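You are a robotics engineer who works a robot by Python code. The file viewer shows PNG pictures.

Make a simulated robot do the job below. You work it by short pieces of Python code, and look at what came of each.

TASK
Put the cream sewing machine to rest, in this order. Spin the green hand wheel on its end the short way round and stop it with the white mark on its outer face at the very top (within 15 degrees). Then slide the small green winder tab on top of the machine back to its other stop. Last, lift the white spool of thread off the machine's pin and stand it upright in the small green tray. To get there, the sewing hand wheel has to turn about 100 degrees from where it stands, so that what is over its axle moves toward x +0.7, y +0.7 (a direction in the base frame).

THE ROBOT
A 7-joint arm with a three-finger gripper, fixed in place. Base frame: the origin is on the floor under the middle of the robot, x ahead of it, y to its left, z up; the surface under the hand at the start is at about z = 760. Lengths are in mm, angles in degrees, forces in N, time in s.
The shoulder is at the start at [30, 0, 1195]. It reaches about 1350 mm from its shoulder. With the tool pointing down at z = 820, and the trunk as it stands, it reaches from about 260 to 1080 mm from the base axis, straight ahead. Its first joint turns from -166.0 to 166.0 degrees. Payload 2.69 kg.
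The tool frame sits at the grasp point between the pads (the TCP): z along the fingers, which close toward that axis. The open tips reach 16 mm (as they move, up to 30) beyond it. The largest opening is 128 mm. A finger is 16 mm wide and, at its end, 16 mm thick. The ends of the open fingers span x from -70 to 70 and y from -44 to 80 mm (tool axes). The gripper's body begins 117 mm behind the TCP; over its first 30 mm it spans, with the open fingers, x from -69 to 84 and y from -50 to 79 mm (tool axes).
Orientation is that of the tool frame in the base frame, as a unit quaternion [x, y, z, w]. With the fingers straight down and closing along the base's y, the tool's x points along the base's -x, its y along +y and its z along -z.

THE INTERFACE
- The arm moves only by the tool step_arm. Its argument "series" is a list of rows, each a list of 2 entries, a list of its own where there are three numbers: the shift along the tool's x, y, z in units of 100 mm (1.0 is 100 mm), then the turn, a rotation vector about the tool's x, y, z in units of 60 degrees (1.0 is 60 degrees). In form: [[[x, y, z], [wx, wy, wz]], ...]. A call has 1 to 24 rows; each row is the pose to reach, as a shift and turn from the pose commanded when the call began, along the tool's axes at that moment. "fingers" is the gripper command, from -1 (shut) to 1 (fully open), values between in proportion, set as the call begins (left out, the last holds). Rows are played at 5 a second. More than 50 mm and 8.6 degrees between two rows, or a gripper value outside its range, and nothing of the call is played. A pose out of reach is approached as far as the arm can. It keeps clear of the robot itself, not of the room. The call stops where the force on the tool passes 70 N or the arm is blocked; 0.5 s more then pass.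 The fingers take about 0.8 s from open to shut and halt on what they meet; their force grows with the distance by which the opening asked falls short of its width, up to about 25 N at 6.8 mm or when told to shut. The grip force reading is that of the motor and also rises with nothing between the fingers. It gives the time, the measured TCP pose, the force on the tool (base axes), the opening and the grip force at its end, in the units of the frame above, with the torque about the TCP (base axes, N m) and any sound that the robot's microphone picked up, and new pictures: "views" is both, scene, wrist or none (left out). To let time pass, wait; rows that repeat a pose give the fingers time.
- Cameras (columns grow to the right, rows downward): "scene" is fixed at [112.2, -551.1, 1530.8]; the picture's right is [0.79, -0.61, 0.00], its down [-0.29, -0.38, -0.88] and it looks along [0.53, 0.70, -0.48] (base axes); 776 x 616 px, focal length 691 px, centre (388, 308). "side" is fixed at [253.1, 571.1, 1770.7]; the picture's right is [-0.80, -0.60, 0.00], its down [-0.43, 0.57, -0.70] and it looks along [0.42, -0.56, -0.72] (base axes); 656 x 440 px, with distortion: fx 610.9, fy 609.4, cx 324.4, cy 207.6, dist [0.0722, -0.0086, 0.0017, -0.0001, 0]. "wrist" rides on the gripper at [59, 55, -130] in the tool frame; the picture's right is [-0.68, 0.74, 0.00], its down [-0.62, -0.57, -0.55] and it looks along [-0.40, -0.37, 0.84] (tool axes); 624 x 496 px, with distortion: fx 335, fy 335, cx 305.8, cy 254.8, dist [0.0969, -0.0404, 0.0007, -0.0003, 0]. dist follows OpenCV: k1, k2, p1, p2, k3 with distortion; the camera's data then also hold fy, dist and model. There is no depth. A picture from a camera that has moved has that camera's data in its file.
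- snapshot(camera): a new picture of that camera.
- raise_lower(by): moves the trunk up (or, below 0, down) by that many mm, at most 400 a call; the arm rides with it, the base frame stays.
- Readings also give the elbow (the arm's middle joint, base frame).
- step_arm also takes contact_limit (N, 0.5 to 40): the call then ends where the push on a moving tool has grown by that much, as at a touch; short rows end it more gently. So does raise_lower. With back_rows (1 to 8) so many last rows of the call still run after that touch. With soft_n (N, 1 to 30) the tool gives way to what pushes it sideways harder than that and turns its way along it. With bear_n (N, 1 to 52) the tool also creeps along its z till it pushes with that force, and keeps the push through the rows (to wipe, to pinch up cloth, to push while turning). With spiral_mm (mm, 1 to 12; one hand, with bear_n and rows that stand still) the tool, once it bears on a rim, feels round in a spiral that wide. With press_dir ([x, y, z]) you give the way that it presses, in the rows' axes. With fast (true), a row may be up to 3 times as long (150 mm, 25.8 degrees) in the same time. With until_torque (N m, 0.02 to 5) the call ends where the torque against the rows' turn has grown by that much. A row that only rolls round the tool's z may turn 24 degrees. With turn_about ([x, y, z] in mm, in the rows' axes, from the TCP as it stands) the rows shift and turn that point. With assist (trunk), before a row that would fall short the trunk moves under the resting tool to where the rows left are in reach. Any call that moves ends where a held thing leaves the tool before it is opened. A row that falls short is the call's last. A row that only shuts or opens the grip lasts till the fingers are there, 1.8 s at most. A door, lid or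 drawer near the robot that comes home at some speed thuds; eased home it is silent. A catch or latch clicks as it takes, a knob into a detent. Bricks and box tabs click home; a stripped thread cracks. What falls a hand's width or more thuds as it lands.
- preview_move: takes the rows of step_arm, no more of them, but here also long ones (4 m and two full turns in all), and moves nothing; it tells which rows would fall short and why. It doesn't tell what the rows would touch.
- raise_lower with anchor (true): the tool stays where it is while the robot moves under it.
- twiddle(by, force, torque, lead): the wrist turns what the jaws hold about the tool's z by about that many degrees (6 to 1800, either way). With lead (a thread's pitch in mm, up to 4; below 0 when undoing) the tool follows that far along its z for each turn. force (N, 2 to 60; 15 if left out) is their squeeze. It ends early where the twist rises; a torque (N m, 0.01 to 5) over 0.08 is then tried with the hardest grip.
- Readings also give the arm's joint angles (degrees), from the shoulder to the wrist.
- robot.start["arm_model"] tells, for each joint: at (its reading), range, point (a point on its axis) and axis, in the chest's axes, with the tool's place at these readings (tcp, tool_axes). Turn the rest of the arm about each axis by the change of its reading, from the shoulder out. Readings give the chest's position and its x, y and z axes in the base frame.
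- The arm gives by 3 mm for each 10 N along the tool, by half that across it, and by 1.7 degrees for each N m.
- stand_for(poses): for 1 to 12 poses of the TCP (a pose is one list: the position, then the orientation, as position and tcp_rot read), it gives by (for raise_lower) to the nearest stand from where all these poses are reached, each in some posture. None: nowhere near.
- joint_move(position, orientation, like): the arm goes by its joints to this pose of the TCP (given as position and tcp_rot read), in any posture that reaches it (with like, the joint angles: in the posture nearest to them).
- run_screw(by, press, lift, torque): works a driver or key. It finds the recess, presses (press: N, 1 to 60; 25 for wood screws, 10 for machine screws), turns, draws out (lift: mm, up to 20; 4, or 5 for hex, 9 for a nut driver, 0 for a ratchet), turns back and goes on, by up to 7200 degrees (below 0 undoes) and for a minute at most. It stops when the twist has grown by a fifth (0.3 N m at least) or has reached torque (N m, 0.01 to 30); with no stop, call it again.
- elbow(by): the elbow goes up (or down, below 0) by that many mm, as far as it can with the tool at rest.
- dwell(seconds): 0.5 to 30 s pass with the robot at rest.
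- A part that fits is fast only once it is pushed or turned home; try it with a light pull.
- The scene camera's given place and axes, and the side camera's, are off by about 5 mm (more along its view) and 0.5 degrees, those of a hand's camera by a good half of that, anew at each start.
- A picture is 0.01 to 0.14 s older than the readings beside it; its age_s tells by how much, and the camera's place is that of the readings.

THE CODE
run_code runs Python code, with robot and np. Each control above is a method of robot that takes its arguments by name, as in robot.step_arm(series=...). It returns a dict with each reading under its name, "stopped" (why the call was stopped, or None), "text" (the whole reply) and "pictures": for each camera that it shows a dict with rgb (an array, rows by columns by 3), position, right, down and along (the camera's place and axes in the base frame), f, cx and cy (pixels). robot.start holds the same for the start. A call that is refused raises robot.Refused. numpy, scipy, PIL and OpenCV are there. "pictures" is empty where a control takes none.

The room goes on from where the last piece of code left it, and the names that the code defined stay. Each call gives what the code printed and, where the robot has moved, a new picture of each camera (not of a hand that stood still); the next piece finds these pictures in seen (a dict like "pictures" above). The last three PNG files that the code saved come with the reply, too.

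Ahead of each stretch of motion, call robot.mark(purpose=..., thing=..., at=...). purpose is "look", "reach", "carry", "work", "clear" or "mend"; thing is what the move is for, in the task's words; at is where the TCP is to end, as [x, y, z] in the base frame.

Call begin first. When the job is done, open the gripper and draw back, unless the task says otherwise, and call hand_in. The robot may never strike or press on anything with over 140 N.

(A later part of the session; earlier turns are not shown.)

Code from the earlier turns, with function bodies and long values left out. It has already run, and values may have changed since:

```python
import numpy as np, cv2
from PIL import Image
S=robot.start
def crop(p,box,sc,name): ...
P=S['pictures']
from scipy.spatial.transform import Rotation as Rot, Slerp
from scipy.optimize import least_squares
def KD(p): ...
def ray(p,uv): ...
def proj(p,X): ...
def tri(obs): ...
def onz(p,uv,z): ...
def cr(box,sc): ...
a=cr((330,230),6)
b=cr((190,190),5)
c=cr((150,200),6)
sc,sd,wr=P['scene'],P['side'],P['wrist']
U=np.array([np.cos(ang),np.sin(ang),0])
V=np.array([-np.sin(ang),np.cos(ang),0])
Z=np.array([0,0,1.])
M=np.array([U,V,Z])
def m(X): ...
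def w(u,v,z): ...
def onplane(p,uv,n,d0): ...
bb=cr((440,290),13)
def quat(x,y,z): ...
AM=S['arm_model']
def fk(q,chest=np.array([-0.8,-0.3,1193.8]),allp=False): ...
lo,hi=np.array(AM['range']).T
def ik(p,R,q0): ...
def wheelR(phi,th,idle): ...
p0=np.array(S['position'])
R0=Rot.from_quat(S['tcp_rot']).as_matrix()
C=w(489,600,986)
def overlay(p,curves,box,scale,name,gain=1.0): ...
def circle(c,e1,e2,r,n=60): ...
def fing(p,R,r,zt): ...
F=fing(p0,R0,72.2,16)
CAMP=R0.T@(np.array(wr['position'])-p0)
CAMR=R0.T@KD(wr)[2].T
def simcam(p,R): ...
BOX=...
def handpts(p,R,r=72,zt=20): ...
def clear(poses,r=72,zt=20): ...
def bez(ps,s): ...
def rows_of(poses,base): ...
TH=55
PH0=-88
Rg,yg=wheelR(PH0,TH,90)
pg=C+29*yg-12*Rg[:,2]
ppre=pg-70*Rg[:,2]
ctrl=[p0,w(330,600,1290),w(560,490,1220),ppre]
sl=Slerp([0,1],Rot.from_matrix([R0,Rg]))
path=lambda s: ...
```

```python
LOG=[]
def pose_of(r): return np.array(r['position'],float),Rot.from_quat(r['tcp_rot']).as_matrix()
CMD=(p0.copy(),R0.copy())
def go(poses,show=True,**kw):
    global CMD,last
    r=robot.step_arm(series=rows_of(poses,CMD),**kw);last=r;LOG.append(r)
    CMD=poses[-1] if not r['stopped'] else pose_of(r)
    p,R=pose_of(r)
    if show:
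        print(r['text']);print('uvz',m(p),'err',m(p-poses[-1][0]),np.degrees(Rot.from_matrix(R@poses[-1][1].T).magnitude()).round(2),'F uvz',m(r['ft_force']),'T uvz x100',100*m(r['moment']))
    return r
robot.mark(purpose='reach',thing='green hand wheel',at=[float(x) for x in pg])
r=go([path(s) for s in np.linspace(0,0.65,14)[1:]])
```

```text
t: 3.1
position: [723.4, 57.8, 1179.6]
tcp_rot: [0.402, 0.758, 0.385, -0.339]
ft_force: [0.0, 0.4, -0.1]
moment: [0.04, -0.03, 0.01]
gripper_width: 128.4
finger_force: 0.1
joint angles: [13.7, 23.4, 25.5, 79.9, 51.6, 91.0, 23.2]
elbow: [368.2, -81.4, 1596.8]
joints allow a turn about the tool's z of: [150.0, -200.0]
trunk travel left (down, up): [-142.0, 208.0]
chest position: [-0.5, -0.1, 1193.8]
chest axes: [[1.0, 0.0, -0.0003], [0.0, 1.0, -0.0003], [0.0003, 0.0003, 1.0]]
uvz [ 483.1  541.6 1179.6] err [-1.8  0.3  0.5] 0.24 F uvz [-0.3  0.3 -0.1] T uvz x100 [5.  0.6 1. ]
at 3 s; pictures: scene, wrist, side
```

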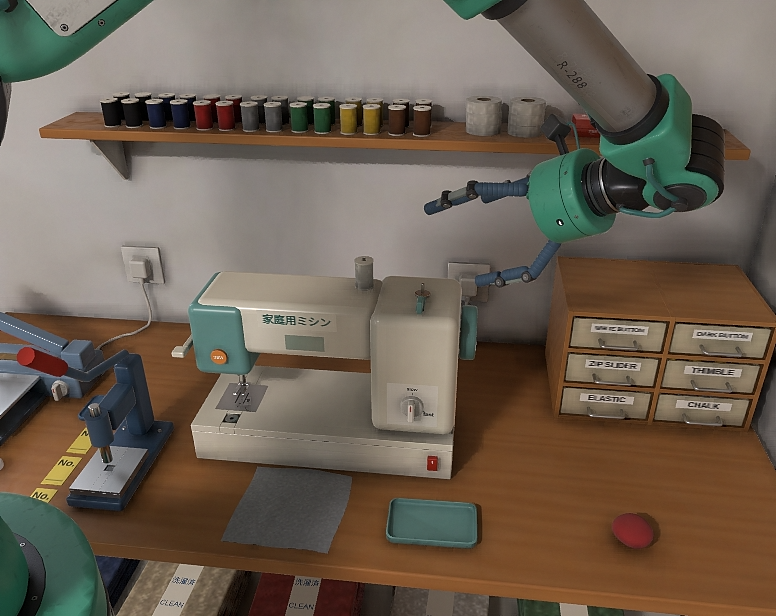

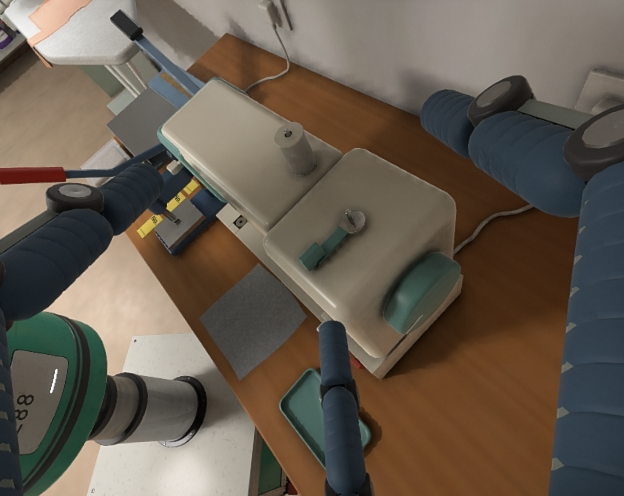

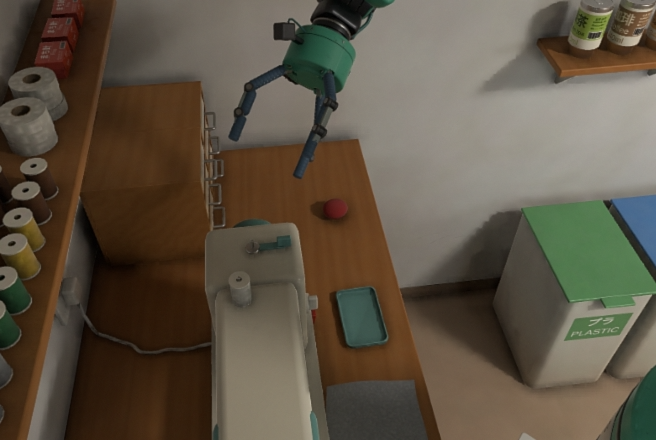

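```python
P1={k:dict(v) for k,v in seen.items()};pose1=pose_of(r);cmd1=CMD
def ov(p,box,s,name,curves=[],g=1.4): overlay(p,curves,box,s,name,g)
ov(P1['wrist'],(260,110,480,390),4.5,'a.png')
ov(P1['wrist'],(285,195,385,285),10,'b.png')
ov(P1['scene'],(410,170,570,310),6,'c.png',fing(*pose1,72.2,16))
for pp,(p,R) in ((P['wrist'],(p0,R0)),(P1['wrist'],pose1),(P1['wrist'],cmd1)):
    print(R.T@(pp['position']-p),np.round(R.T@KD(pp)[2].T,4).tolist())
print(r['joint angles'],fk(r['joint angles'],np.array(r['chest position']))[0])
```

```text
[  60.6   55.4 -129.6] [[-0.6785, -0.615, -0.4021], [0.7347, -0.5667, -0.3729], [0.0014, -0.5483, 0.8363]]
[  59.5   53.2 -129.9] [[-0.675, -0.6151, -0.4074], [0.7377, -0.5632, -0.3724], [-0.0004, -0.5519, 0.834]]
[  60.3   53.  -128.8] [[-0.6762, -0.6164, -0.4035], [0.7367, -0.5639, -0.3734], [0.0026, -0.5498, 0.8354]]
[13.7, 23.4, 25.5, 79.9, 51.6, 91.0, 23.2] [ 721.3   56.9 1177.9]
at 3 s; pictures: a.png, b.png, c.png
```

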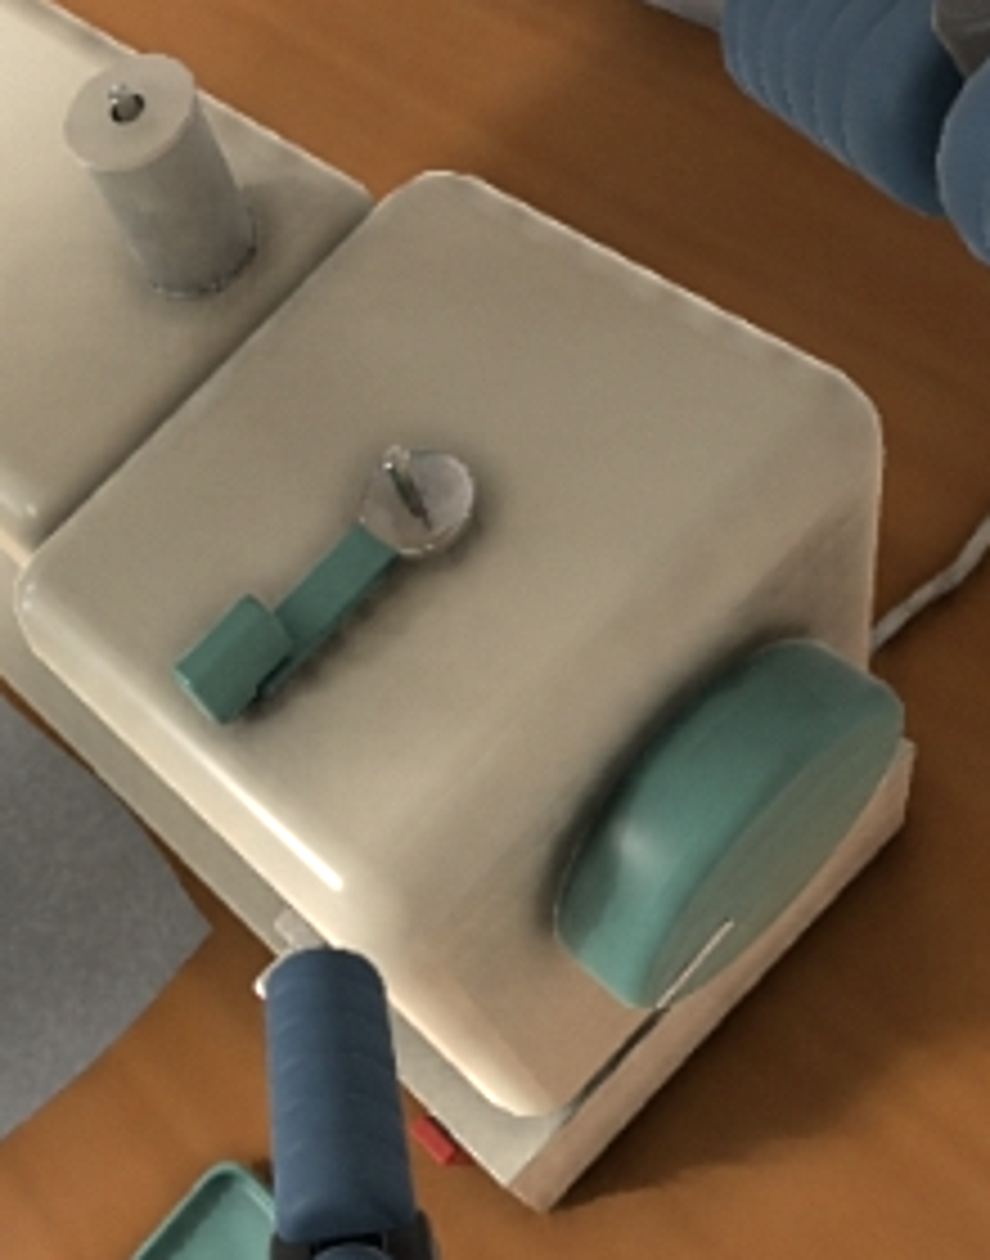

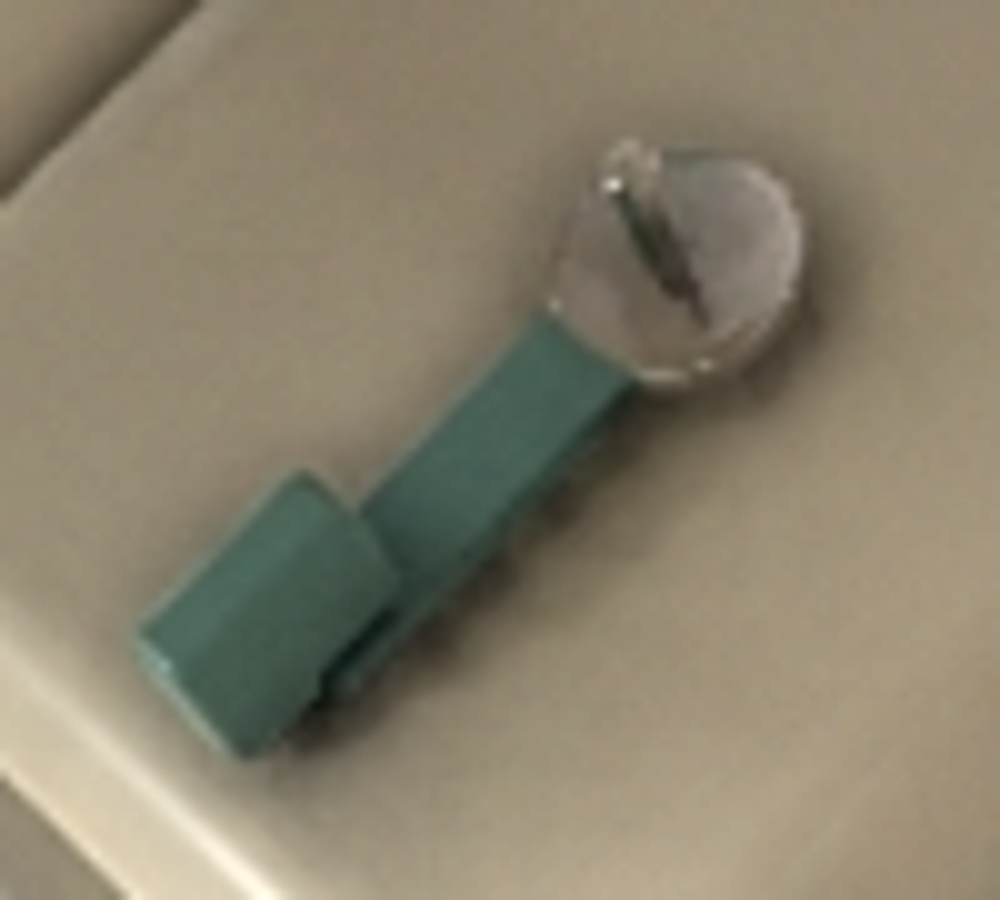

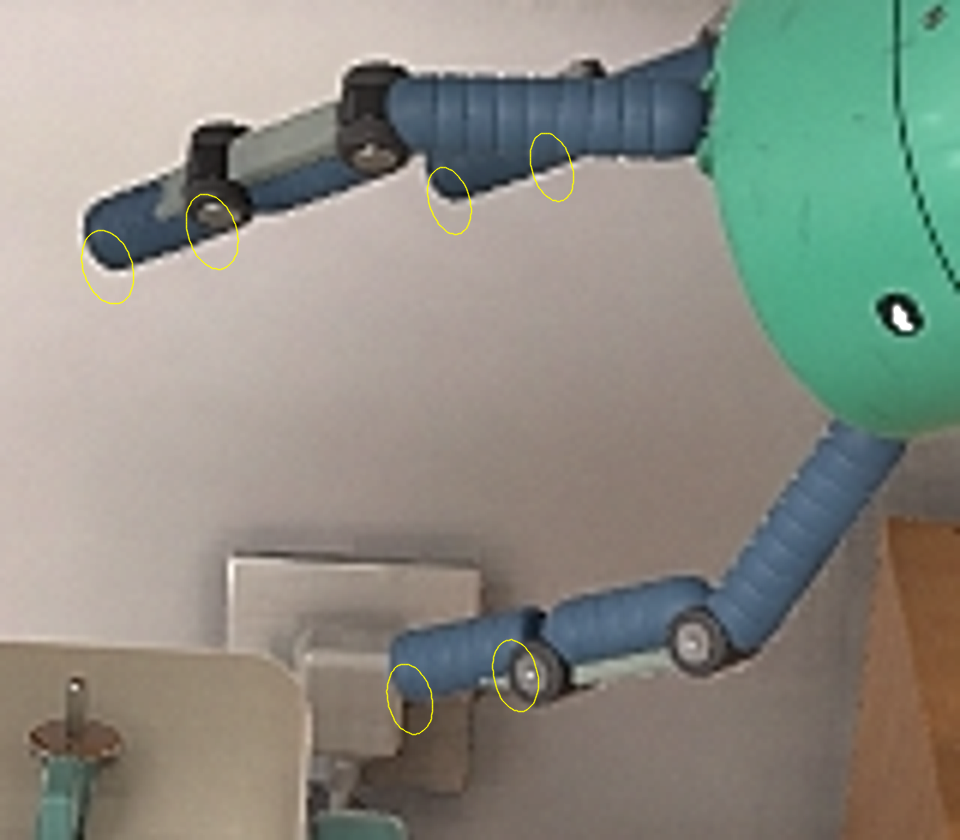

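```python
r=go([path(s) for s in np.linspace(0.65,1,9)[1:]])
```

```text
t: 5.2
position: [781.4, 11.3, 989.7]
tcp_rot: [0.548, 0.46, 0.524, -0.462]
ft_force: [0.2, -0.4, -0.3]
moment: [-0.01, 0.04, -0.06]
gripper_width: 128.4
finger_force: 0.0
joint angles: [20.5, 44.3, 30.9, 75.6, 79.0, 94.4, 30.0]
elbow: [469.2, -164.9, 1413.5]
joints allow a turn about the tool's z of: [140.0, -210.0]
trunk travel left (down, up): [-142.0, 208.0]
chest position: [-1.0, -0.4, 1193.9]
chest axes: [[1.0, 0.0, 0.0001], [0.0, 1.0, 0.0], [-0.0001, 0.0, 1.0]]
uvz [557.1 548.  989.7] err [-2.7 -1.5  1.9] 0.37 F uvz [ 0.4 -0.2 -0.3] T uvz x100 [-3.5  2.2 -6. ]
at 5 s; pictures: scene, wrist, side
```

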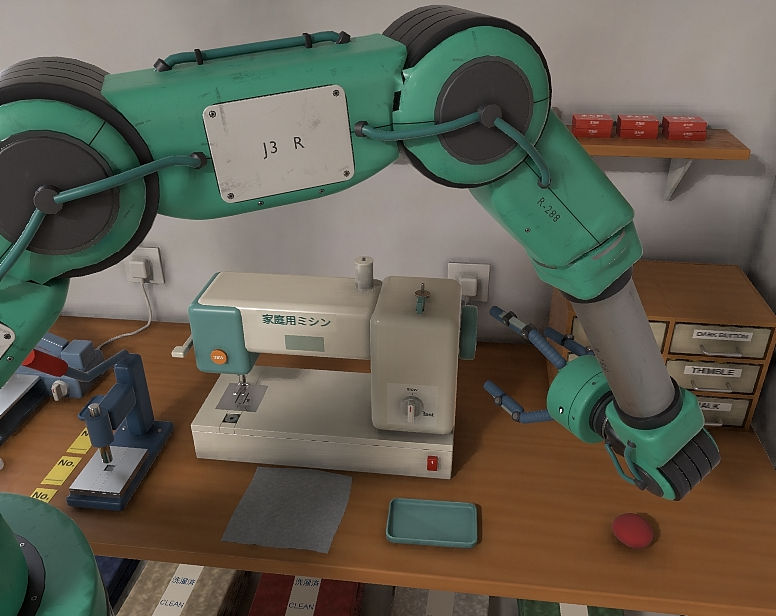

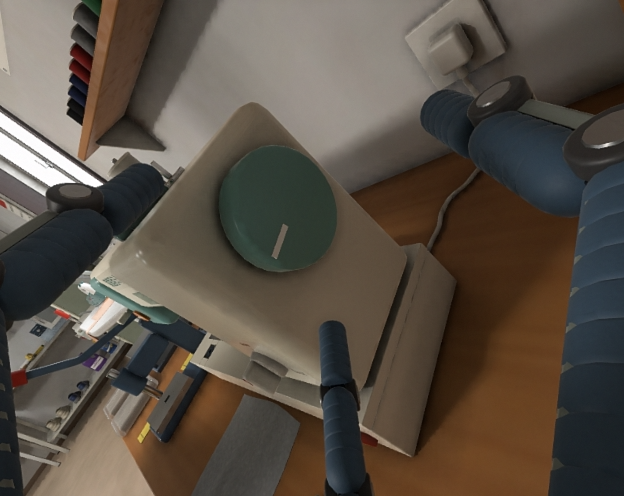

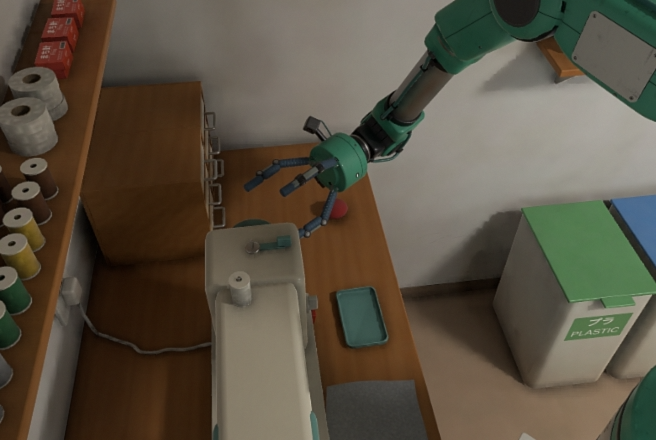

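```python
P2={k:dict(v) for k,v in seen.items()};pose2=pose_of(r);cmd2=CMD
for pp,(p,R) in ((P2['wrist'],pose2),(P2['wrist'],cmd2)):
    print(R.T@(pp['position']-p),np.round(R.T@KD(pp)[2].T,4).tolist())
print(m(fk(r['joint angles'],np.array(r['chest position']))[0]),m(cmd2[0]))
ov(P2['wrist'],(205,130,355,290),7,'a.png',g=1.8)
ov(P2['wrist'],(180,225,470,470),4,'b.png',g=1.8)
ov(P2['scene'],(415,270,605,490),5,'c.png',fing(*pose2,72.2,16)[::2])
```

```text
[  58.8   54.8 -129.8] [[-0.6768, -0.6146, -0.4052], [0.7363, -0.5668, -0.3697], [-0.0025, -0.5485, 0.8361]]
[  59.8   52.2 -129.7] [[-0.6799, -0.6148, -0.3998], [0.7334, -0.5685, -0.3729], [0.002, -0.5466, 0.8373]]
[557.5 547.6 988.8] [559.8 549.5 987.8]
at 5 s; pictures: a.png, b.png, c.png
```

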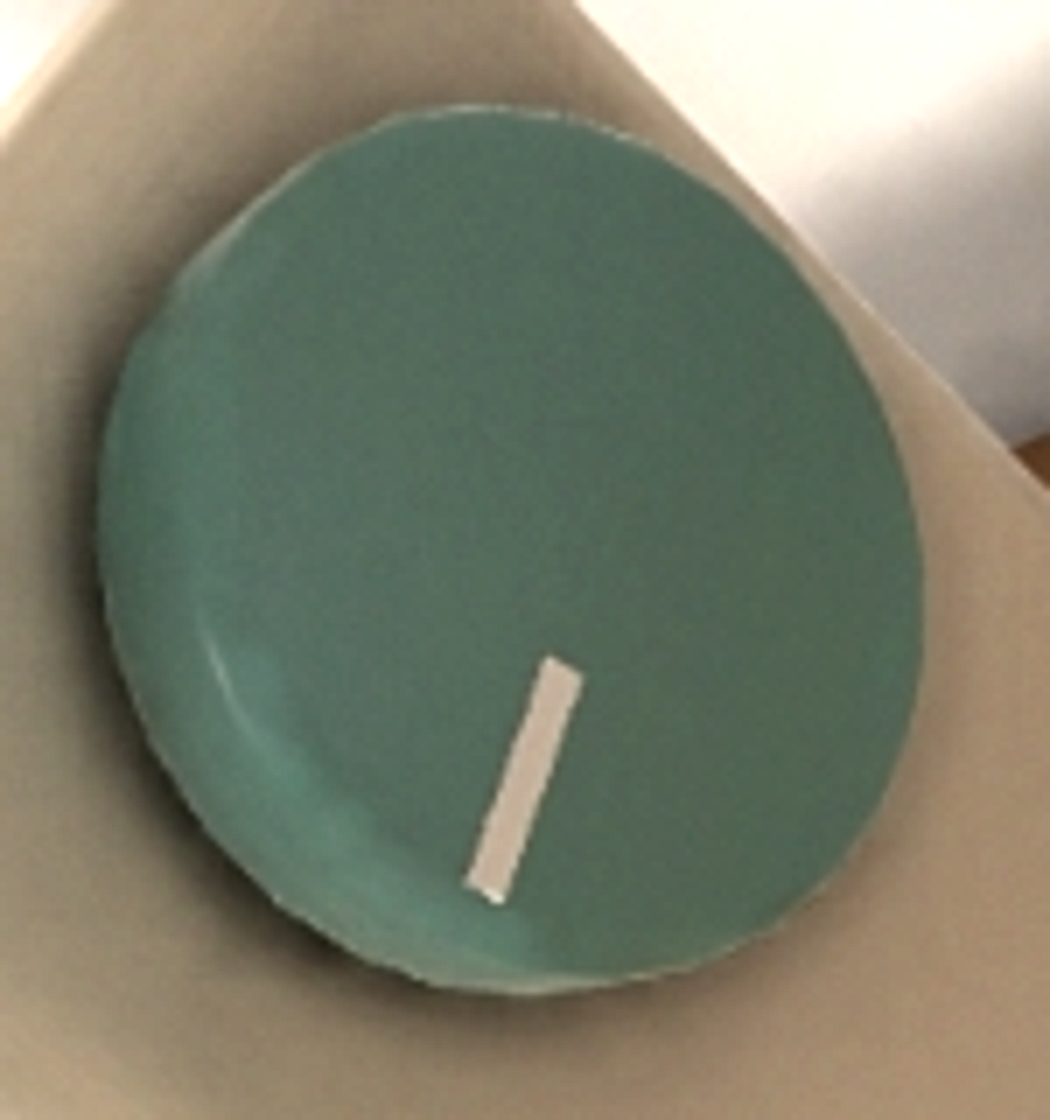

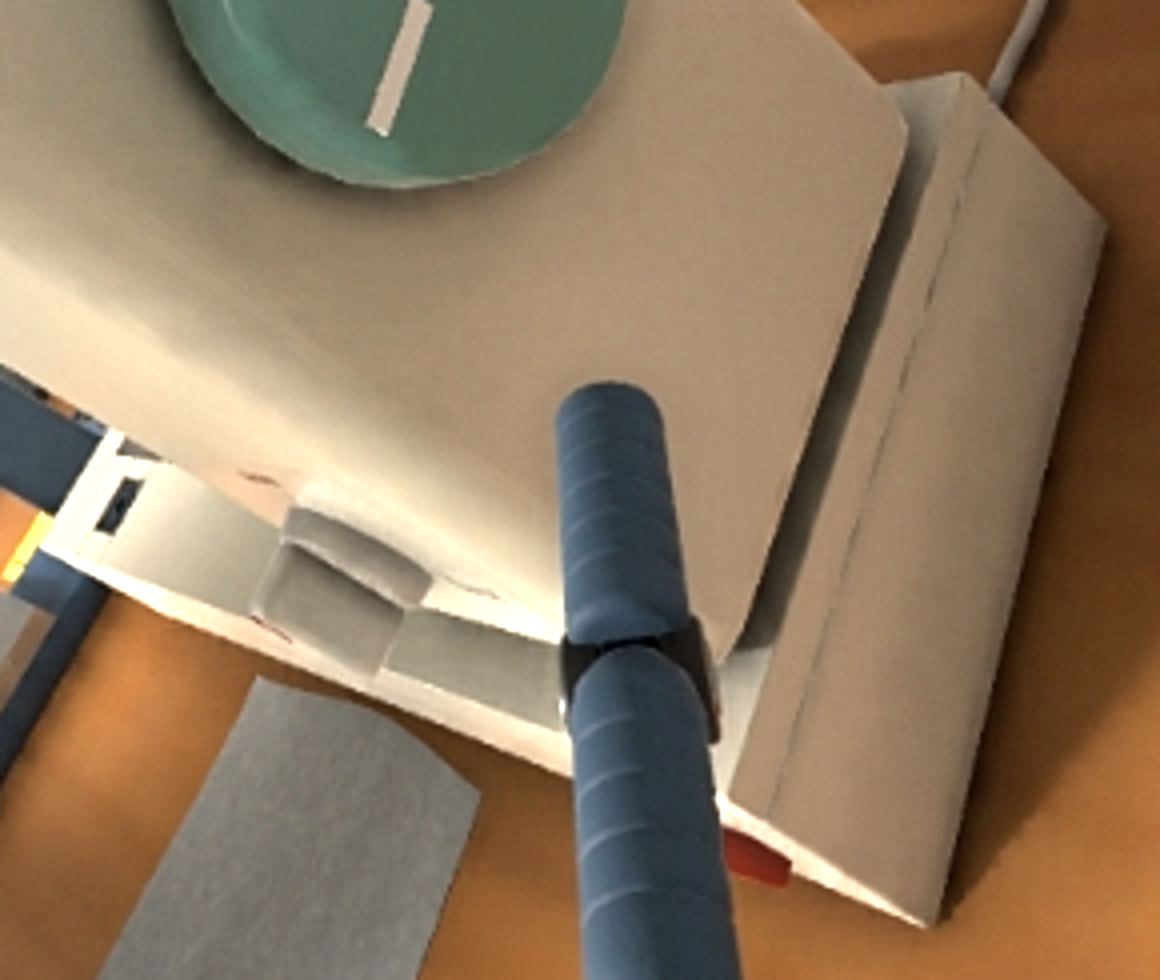

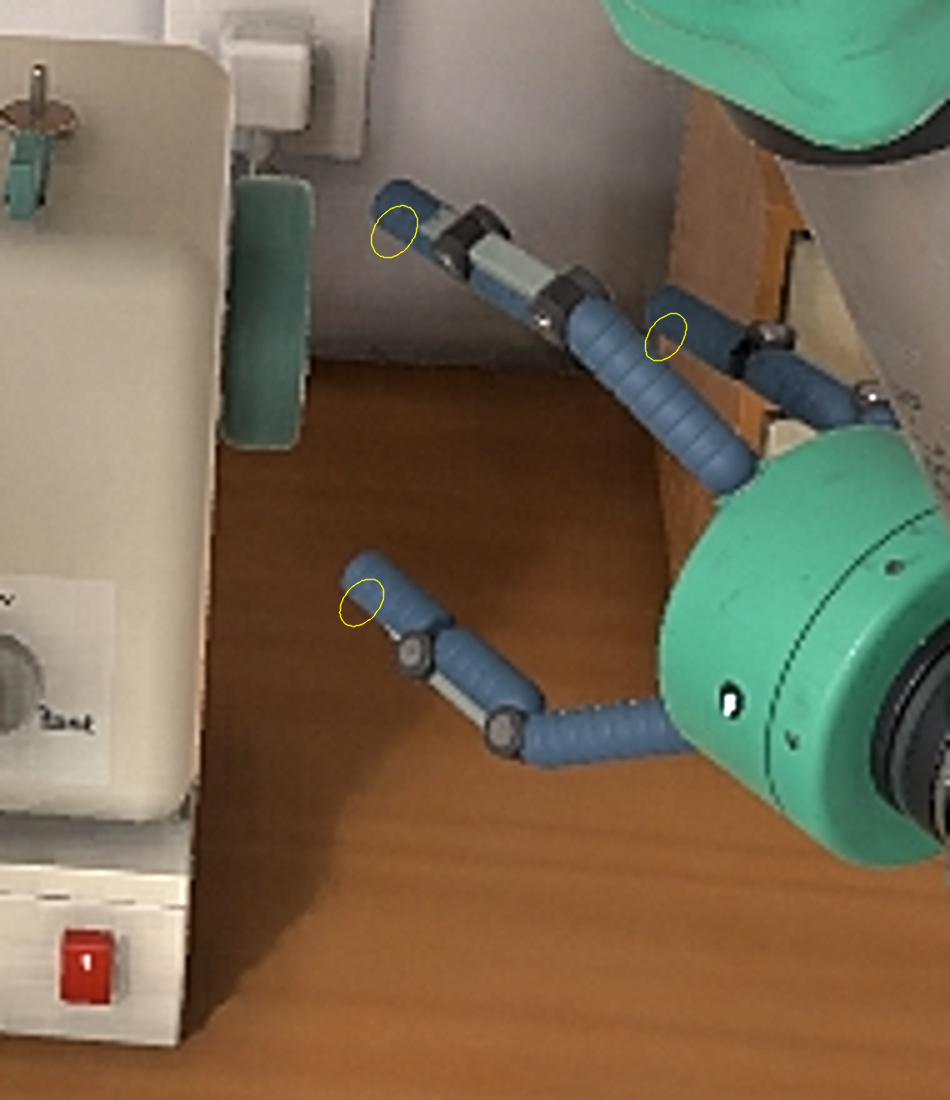

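```python
ov(P1['side'],(210,100,340,310),5,'a.png',fing(*pose1,72.2,16)[::2])
ov(P2['side'],(220,160,340,260),9,'b.png',fing(*pose2,72.2,16)[::2])
ov(P1['wrist'],(190,190,400,400),5,'c.png')
```

```text
at 5 s; pictures: a.png, b.png, c.png
```

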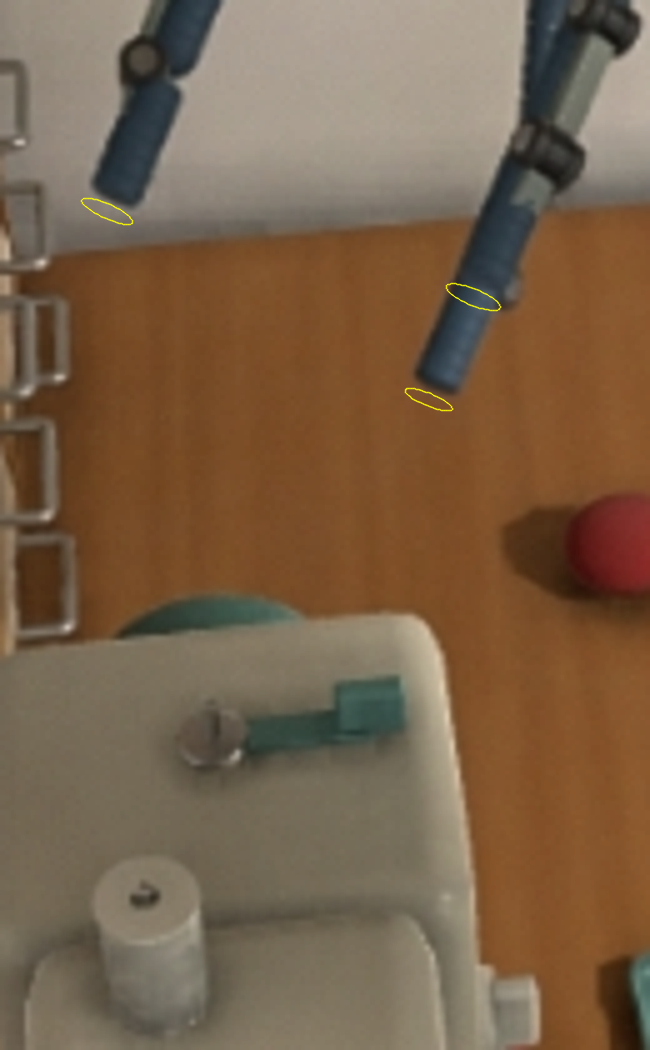

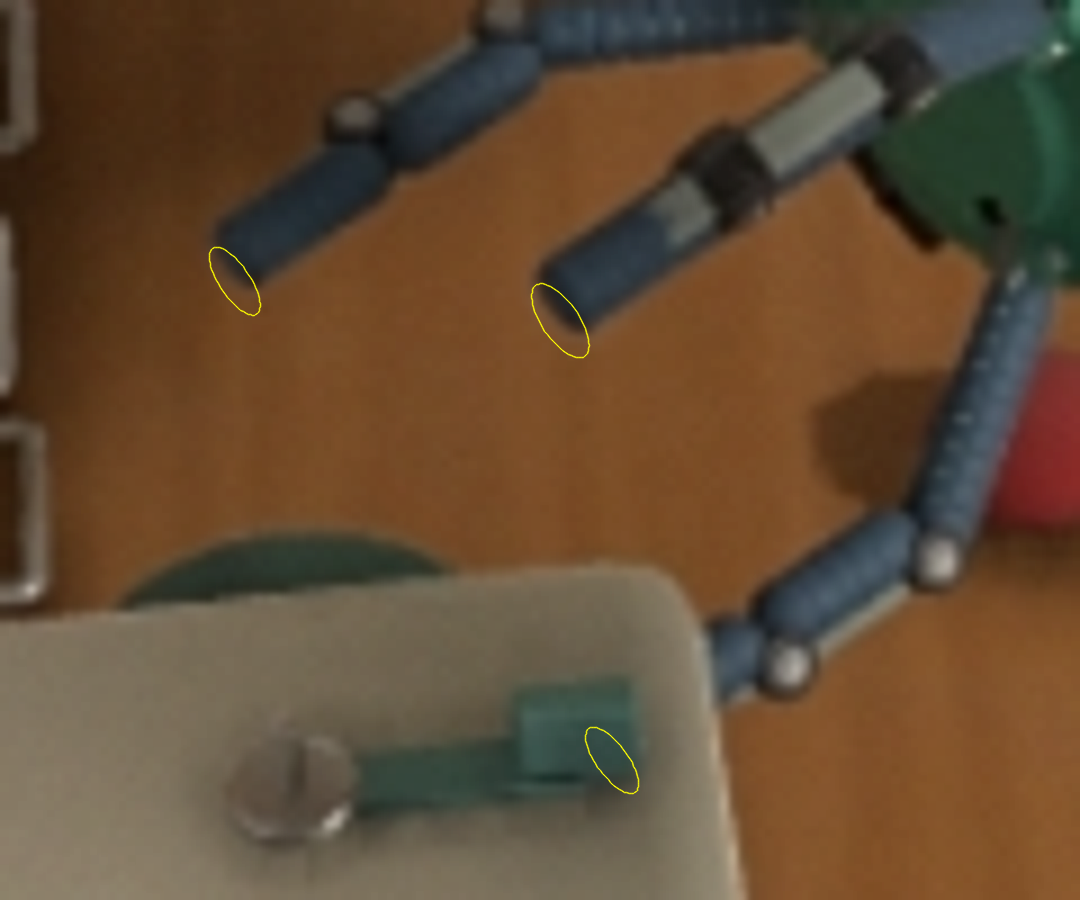

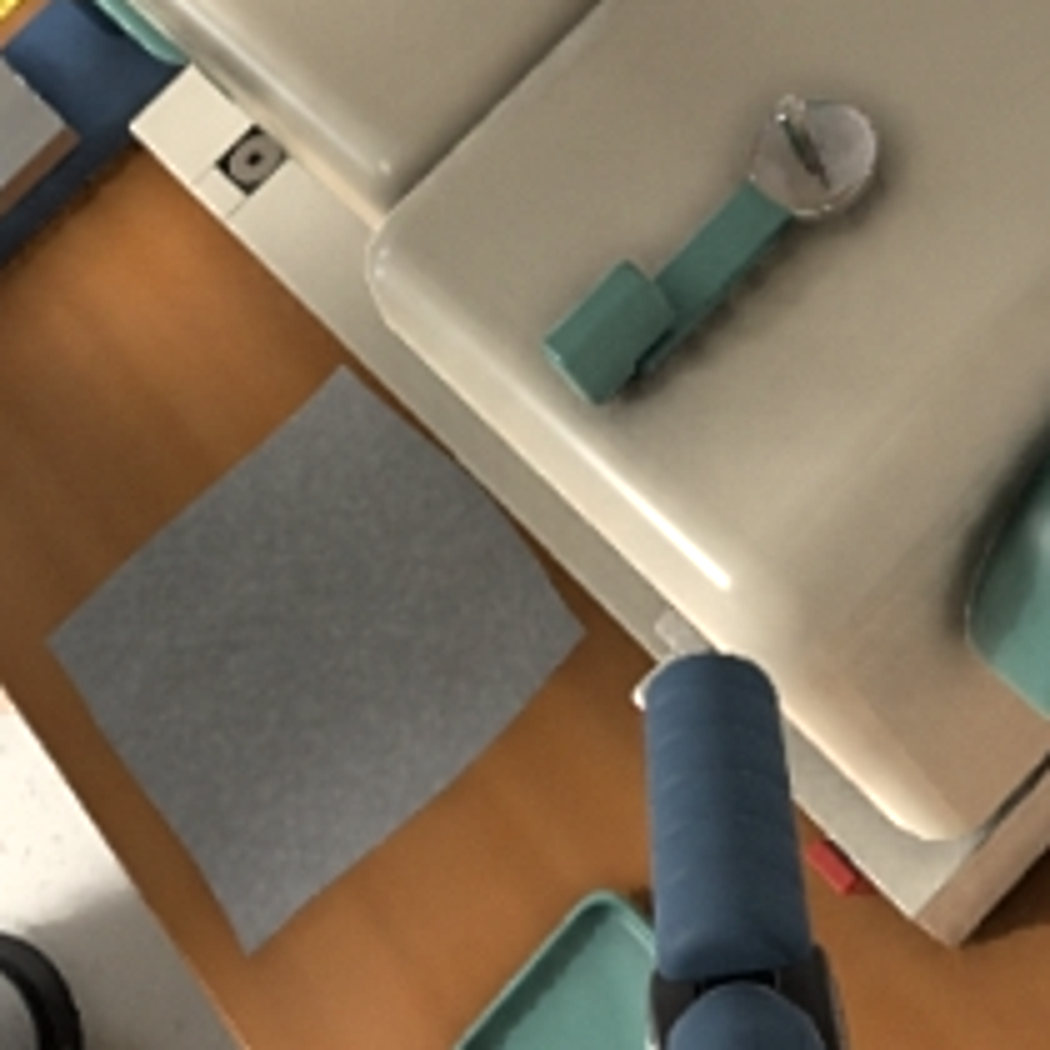

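```python
CAMP=np.array([59,54.7,-129.8])
CAMR=Rot.from_matrix([R.T@KD(pp)[2].T for pp,(p,R) in ((P['wrist'],(p0,R0)),(P1['wrist'],pose1),(P2['wrist'],pose2))]).mean().as_matrix()
def toolpose(pp,pose,wt=0.6):
    Rc=Rot.from_matrix(KD(pp)[2].T@CAMR.T);pc=pp['position']-Rc.as_matrix()@CAMP
    return wt*pc+(1-wt)*pose[0],Rot.from_matrix([Rc.as_matrix(),pose[1]]).mean([wt,1-wt]).as_matrix()
TP=[toolpose(P['wrist'],(p0,R0)),toolpose(P1['wrist'],pose1),toolpose(P2['wrist'],pose2)]
s0=cr((130,0),6);s1=cr((410,170),6);s2=cr((415,270),5);s3=cr((170,240),3.2)
d0=cr((0,200),4);d1=cr((210,100),5);d2=cr((220,160),9);w0=cr((0,0),2)
w1a=cr((260,110),4.5);w1b=cr((285,195),10);w1c=cr((190,190),5);w2a=cr((205,130),7);w2b=cr((180,225),4)
TIPS=[('sc',0,-30,s0(275,461)),('sc',0,90,s0(339,367)),('sc',0,210,s0(760,400)),('sc',1,-30,s1(109,234)),('sc',1,90,s1(452,166)),('sc',1,210,s1(412,665)),('sc',2,-30,s2(395,204)),('sc',2,90,s2(667,308)),('sc',2,210,s2(363,574)),
('sd',0,-30,d0(896,515)),('sd',0,90,d0(235,752)),('sd',0,210,d0(480,224)),('sd',1,90,d1(113,198)),('sd',1,210,d1(435,385)),('sd',2,90,d2(241,259)),('sd',2,-30,d2(565,298)),
(0,0,-30,w0(292,360)),(0,0,90,w0(884,222)),(0,0,210,w0(664,661))]
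FE={'spool':[('sc',a(203,181)),('sd',d1(147,900)),(0,c(645,463)),(1,w1a(130,113))],
'disc':[('sc',a(556,379)),('sd',d2(293,785)),(0,c(605,627)),(1,w1b(677,265))],
'wpin':[('sc',a(557,320)),(0,c(596,663)),(1,w1b(630,165))],
'tabtop':[('sc',a(538,430)),('sd',d2(573,700)),(0,c(425,660)),(1,w1b(240,568))],
'FRb':[('sc',s2(178,1046)),(1,w1a(545,1214)),(2,w2b(930,928))],
'FRt':[('sc',s2(188,878)),(1,w1a(505,1183)),(2,w2b(728,797))],
'BRt':[(1,w1a(914,745)),(2,w2b(962,72))],'BRb':[(1,w1a(905,820)),(2,w2b(1107,224))],
'FLt':[('sc',s3(67,593)),(1,w1c(130,125)),(2,w2b(42,548))],
'cBL':[('sc',s3(279,726)),(1,w1c(344,364)),(2,w2b(258,676))],'cBR':[('sc',s3(582,758)),(1,w1c(586,630)),(2,w2b(481,793))],
'cFL':[('sc',s3(164,961)),(1,w1c(47,640)),(0,w0(264,210))],'cFR':[('sc',s3(505,1002)),(1,w1c(249,955))],
'mi':[(1,w1a(730,922)),(2,w2a(565,667))],'mo':[(1,w1a(660,1008)),(2,w2a(484,893))],
'ball':[('sc',(632,530)),('sd',b(728,93)),(0,c(336,745))]}
def adj(base,pos,A,d):
    o=dict(base);o['position']=pos+A@d[:3];A2=A@Rot.from_rotvec(np.radians(d[3:6])).as_matrix();o['right'],o['down'],o['along']=A2.T;return o
def unpack(x):
    n=len(TP);cams={'sc':adj(sc,sc['position'],KD(sc)[2].T,x[0:6]),'sd':adj(sd,sd['position'],KD(sd)[2].T,x[6:12])};tp=[]
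    for i,(p,R) in enumerate(TP):
        d=x[20+6*i:26+6*i];p=p+d[:3];R=Rot.from_rotvec(np.radians(d[3:])).as_matrix()@R;tp.append((p,R))
        cams[i]=adj(wr,p+R@CAMP,R@CAMR,x[12:18])
    return cams,tp,dict(zip(FE,x[20+6*n:].reshape(-1,3)))
def res(x):
    cams,tp,X=unpack(x);o=[]
    for k,i,a_,uv in TIPS:
        p,R=tp[i];rr=72.2+x[18];o+=list((proj(cams[k],p+R@[rr*np.cos(np.radians(a_)),rr*np.sin(np.radians(a_)),15+x[19]])[0]-uv)/(0.5 if isinstance(k,str) else 1.0))
    for n,ob in FE.items():
        for k,uv in ob:o+=list((proj(cams[k],X[n])[0]-uv)/0.5)
    sg=np.r_[[5,5,8,.5,.5,.5]*2,[3,3,4,.3,.3,.3],.5,1,[.7,.7,.7,.12,.12,.12]*len(TP)]
    return np.r_[o,x[:len(sg)]/sg]
def BA():
    global CAMS,TPa,XF,XB
    x0=np.zeros(20+6*len(TP)+3*len(FE));cams=unpack(x0)[0]
    x0[20+6*len(TP):]=np.ravel([tri([(cams[k],uv) for k,uv in ob])[0] for ob in FE.values()])
    s=least_squares(res,x0);XB=s.x;CAMS,TPa,XF=unpack(s.x)
    print('rms',np.sqrt(np.mean(s.fun**2)),'max',np.abs(s.fun).max());print(np.round(s.x[:20],2).tolist());print(np.round(s.x[20:20+6*len(TP)].reshape(-1,6),2).tolist())
    for n in XF:print(n,m(XF[n]))
BA()
d=XF['FRt']-XF['FLt'];print(np.degrees(np.arctan2(d[1],d[0])))
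d=XF['BRt']-XF['FRt'];print(np.degrees(np.arctan2(d[1],d[0]))-90)
d=m(XF['mo']-XF['mi']);print('mark',np.degrees(np.arctan2(d[1],d[2])))
```

```text
rms 0.5068339379631046 max 2.819054112545359
[-1.83, 1.63, 1.02, -0.33, 0.12, 0.3, 2.23, 1.14, 0.5, -0.17, -0.14, 0.13, 0.65, 2.23, 4.87, -0.09, -0.2, 0.11, 0.0, -0.16]
[[0.17, 0.18, -0.03, -0.01, -0.08, 0.07], [-0.26, -0.51, 0.04, 0.03, 0.19, -0.01], [0.17, 0.33, 0.04, -0.04, -0.09, -0.01]]
spool [ 323.4  622.6 1084.7]
disc [ 415.2  600.7 1044.3]
wpin [ 414.5  600.6 1060.6]
tabtop [ 413.2  551.8 1058.7]
FRb [470.6 509.8 763.1]
FRt [470.1 510.2 830.3]
BRt [474.2 688.2 831.5]
BRb [474.3 688.6 762.2]
FLt [ 52.3 518.9 830.1]
cBL [157.6 507.9 762.3]
cBR [314.  499.9 762.3]
cFL [147.9 352.1 763.2]
cFR [303.5 343.8 764. ]
mi [499.  583.9 978. ]
mo [498.9 561.1 974.1]
ball [728.5 412.7 779.8]
-44.90426641124722
-45.017244680474455
mark -99.64027684033348
at 5 s; pictures: none, as the robot has not moved
```

```python
ang=np.radians(-44.95)
U=np.array([np.cos(ang),np.sin(ang),0]);V=np.array([-np.sin(ang),np.cos(ang),0]);M=np.array([U,V,Z])
for n in XF:print(n,m(XF[n]))
for k,im in (('sc',P2['scene']),('sd',P2['side']),(0,P['wrist']),(1,P1['wrist']),(2,P2['wrist'])): CAMS[k]['rgb']=im['rgb']
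SIL={2:[w2a(*q) for q in [(480,106),(620,135),(720,192),(800,272),(880,395),(922,570),(915,720),(885,820),(820,897),(700,965),(530,994),(400,973),(275,902),(150,738),(100,560),(115,395),(170,295),(270,190),(380,122)]],
1:[w1a(*q) for q in [(800,640),(885,685),(903,735),(860,812),(770,920),(690,992),(640,1007),(572,955),(557,915),(580,835),(650,740),(720,675)]],
'sc':[bb(*q) for q in [(385,203),(350,905),(480,420),(470,650)]],'sd':[d2(305,533),d2(180,562),d2(410,553)],0:[c(632,771)]}
from scipy.spatial import ConvexHull
def wheelpts(x):
    u0,u1,v,z,rr,f=x;L=[]
    for t in np.radians([0,22,45,68,90]):
        for uu in (u0+f-f*np.sin(t),u1-f+f*np.sin(t)): L.append(circle(w(uu,v,z),V,Z,rr-f+f*np.cos(t),90))
    return np.vstack(L)
def rs(x):
    o=[];X=wheelpts(x)
    for k,q in SIL.items():
        E=ConvexHull(proj(CAMS[k],X)).equations;o+=list((np.array(q)@E[:,:2].T+E[:,2]).max(1))
    return np.r_[o,(x[5]-3)/2]
s=least_squares(rs,[462,486,610,981,42,3]);WH=s.x;print(WH,s.fun)
cv=[circle(w(uu,WH[2],WH[3]),V,Z,WH[4]) for uu in WH[:2]]+[[w(WH[1],WH[2],WH[3])]]
ov(CAMS[2],(205,130,355,290),6,'a.png',cv);ov(CAMS[1],(370,235,480,350),8,'b.png',cv)
ov(CAMS[2],(0,0,624,496),2,'c.png',fing(*TPa[2],72.2,15))
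```

```text
spool [ 309.7  629.6 1084.7]
disc [ 402.   609.6 1044.3]
wpin [ 401.3  609.5 1060.6]
tabtop [ 401.1  560.7 1058.7]
FRb [459.3 520.  763.1]
FRt [458.9 520.3 830.3]
BRt [459.1 698.4 831.5]
BRb [459.2 698.8 762.2]
FLt [ 41.  520.  830.1]
cBL [146.5 511.2 762.3]
cBR [303.  506.7 762.3]
cFL [140.2 355.2 763.2]
cFR [295.9 350.3 764. ]
mi [486.1 594.7 978. ]
mo [486.5 571.8 974.1]
ball [719.3 428.5 779.8]
[461.8 485.  609.6 980.4  41.8   3.9] [ 0.  -0.2 -0.1 -0.4  0.  -0.5 -0.   1.1  0.3 -0.1 -0.1  0.   0.2 -0.1
 -0.1  0.2 -0.4  0.6  0.5 -0.6 -0.4  0.6  0.1 -0.4 -0.1 -0.4 -0.2 -0.7
  0.6  0.4 -0.  -0.  -0.2  0.   0.3  0.1  0.1 -0.4  0.   0.5]
at 5 s; pictures: a.png, b.png, c.png
```

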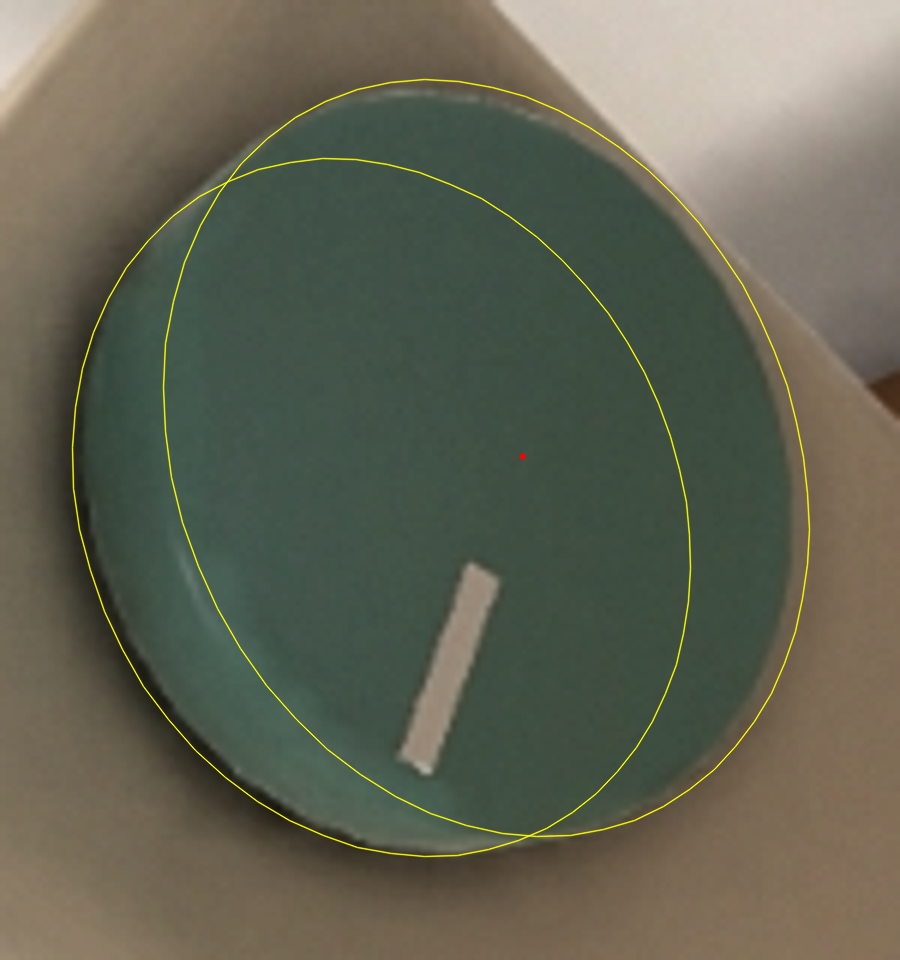

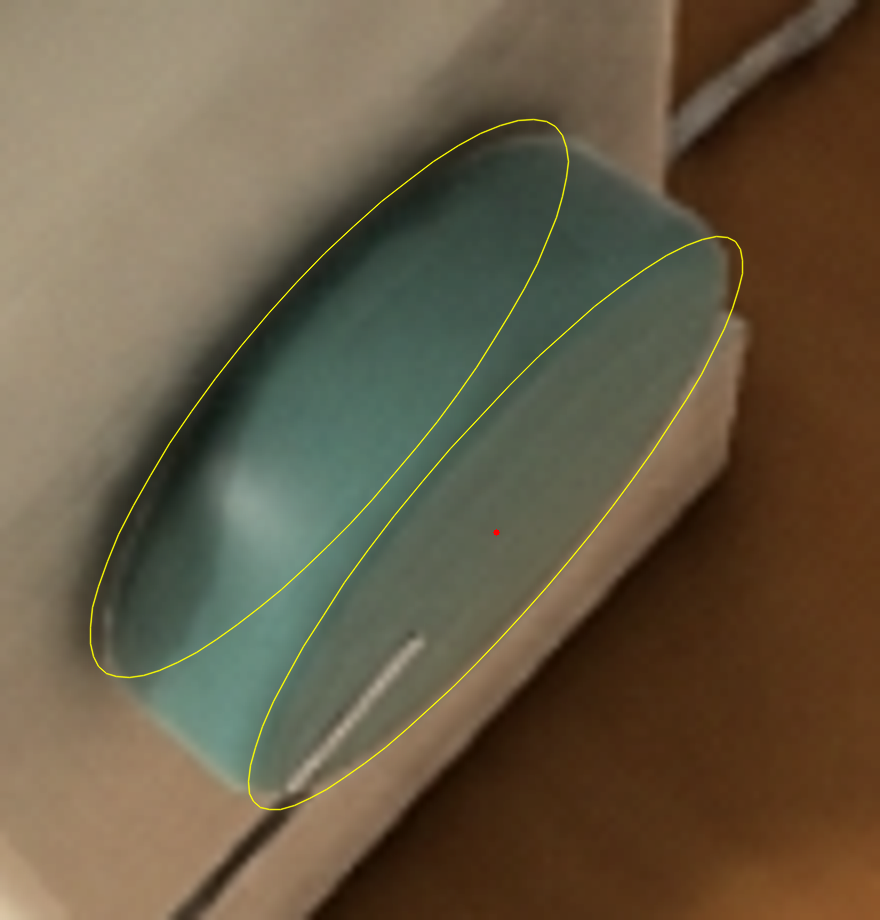

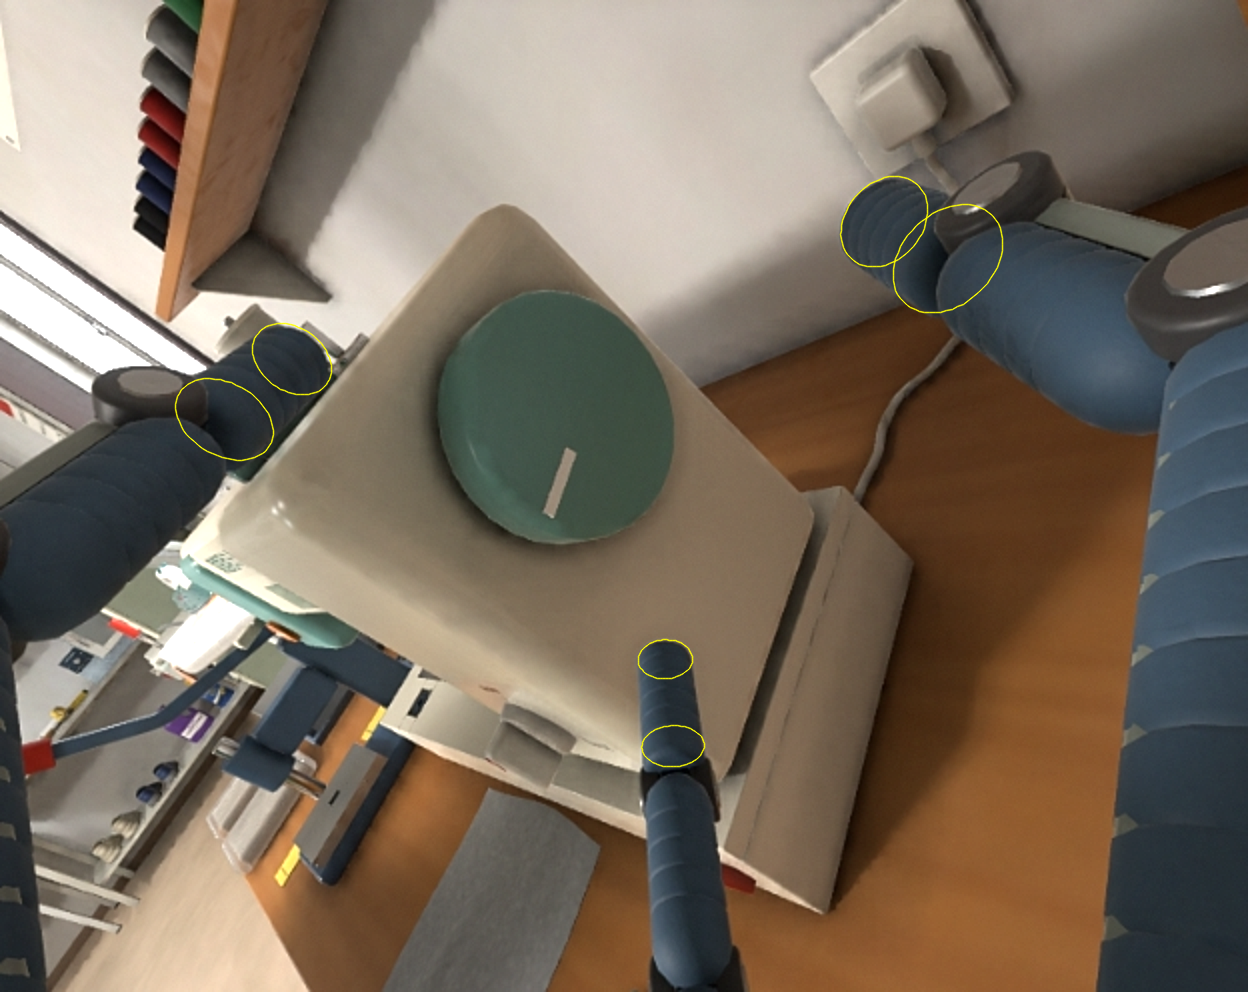

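```python
BOX={'pillar':((330,535,760),(459.5,684,1037)),'arm':((30,550,930),(330,670,1037)),'base':((41,520,760),(459.5,699,831)),'spool':((295,615,1035),(325,645,1093)),'tab':((391,550,1037),(412,620,1062)),'shelf':((-300,805,1200),(950,960,1290)),'cab':((628,690,760),(1000,950,978)),'dial':((375,510,855),(420,540,905)),'table':((-900,320,700),(1010,960,762)),'wall':((-900,945,0),(1400,1000,2500))}
C=w(476.5,609.6,980.4)
def wpose(phi,back=0):
    R,y=wheelR(phi,TH,90);return C+28.7*y-(14.5+back)*R[:,2],R
print(clear([wpose(f) for f in np.arange(PH0,PH0+103,5)],57.7,24))
CMD=TPa[2]
pg,Rg=wpose(PH0)
sl=Slerp([0,1],Rot.from_matrix([CMD[1],Rg]))
ps=[(bez([CMD[0],wpose(PH0,45)[0],pg],s),sl(min(1,1.5*s)).as_matrix()) for s in (0.25,0.5,0.72,0.9,1)]
print(m(CMD[0]),m(pg),clear(ps,72,16))
print(robot.preview_move(series=rows_of([ps[-1]]+[wpose(f) for f in np.arange(PH0,PH0+103,5)],CMD))['text'])
robot.mark(purpose='reach',thing='green hand wheel',at=[float(x) for x in pg])
r=go(ps)
assert np.linalg.norm(r['ft_force'])<4 and np.linalg.norm(pose_of(r)[0]-pg)<3.5
def fg(mm): return 2*mm/128.4-1
r=go([ps[-1]],fingers=fg(93))
```

```text
{'pillar': 6, 'arm': 135, 'base': 87, 'spool': 140, 'tab': 54, 'shelf': 79, 'cab': 37, 'dial': 67, 'table': 151, 'wall': 219}
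[545.  560.6 989.6] [508.3 614.2 980.2] {'pillar': 5, 'arm': 134, 'base': 76, 'spool': 140, 'tab': 52, 'shelf': 246, 'cab': 53, 'dial': 64, 'table': 139, 'wall': 272}
every row is in reach
t: 6.6
position: [795.7, 75.1, 979.1]
tcp_rot: [0.552, 0.458, 0.528, -0.454]
ft_force: [0.2, 0.1, 0.2]
moment: [0.0, -0.01, -0.01]
gripper_width: 128.4
finger_force: 0.1
joint angles: [15.6, 43.9, 31.8, 76.7, 84.0, 91.2, 28.4]
elbow: [482.8, -124.3, 1418.2]
joints allow a turn about the tool's z of: [140.0, -210.0]
trunk travel left (down, up): [-142.0, 208.0]
chest position: [-0.7, -0.4, 1193.8]
chest axes: [[1.0, 0.0, -0.0002], [0.0, 1.0, 0.0001], [0.0002, -0.0001, 1.0]]
uvz [510.1 615.3 979.1] err [ 1.8  1.1 -1.1] 0.35 F uvz [0.1 0.2 0.2] T uvz x100 [ 0.7 -0.7 -1. ]
t: 11.8
position: [795.2, 75.2, 980.3]
tcp_rot: [0.555, 0.456, 0.53, -0.451]
ft_force: [-0.1, 0.2, 2.5]
mean force: [-0.41, 0.18, 1.82]
moment: [0.0, 0.0, -0.03]
gripper_width: 97.8
finger_force: 12.3
joint angles: [15.6, 43.6, 32.0, 77.0, 84.4, 91.0, 28.3]
elbow: [479.9, -127.6, 1422.1]
joints allow a turn about the tool's z of: [140.0, -210.0]
trunk travel left (down, up): [-142.0, 208.0]
chest position: [-0.8, -0.4, 1193.8]
chest axes: [[1.0, 0.0, 0.0], [0.0, 1.0, 0.0], [0.0, 0.0, 1.0]]
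uvz [509.7 615.  980.3] err [1.3 0.8 0.1] 0.35 F uvz [-0.2  0.1  2.5] T uvz x100 [ 0.  0. -3.]
at 12 s; pictures: scene, wrist, side
```

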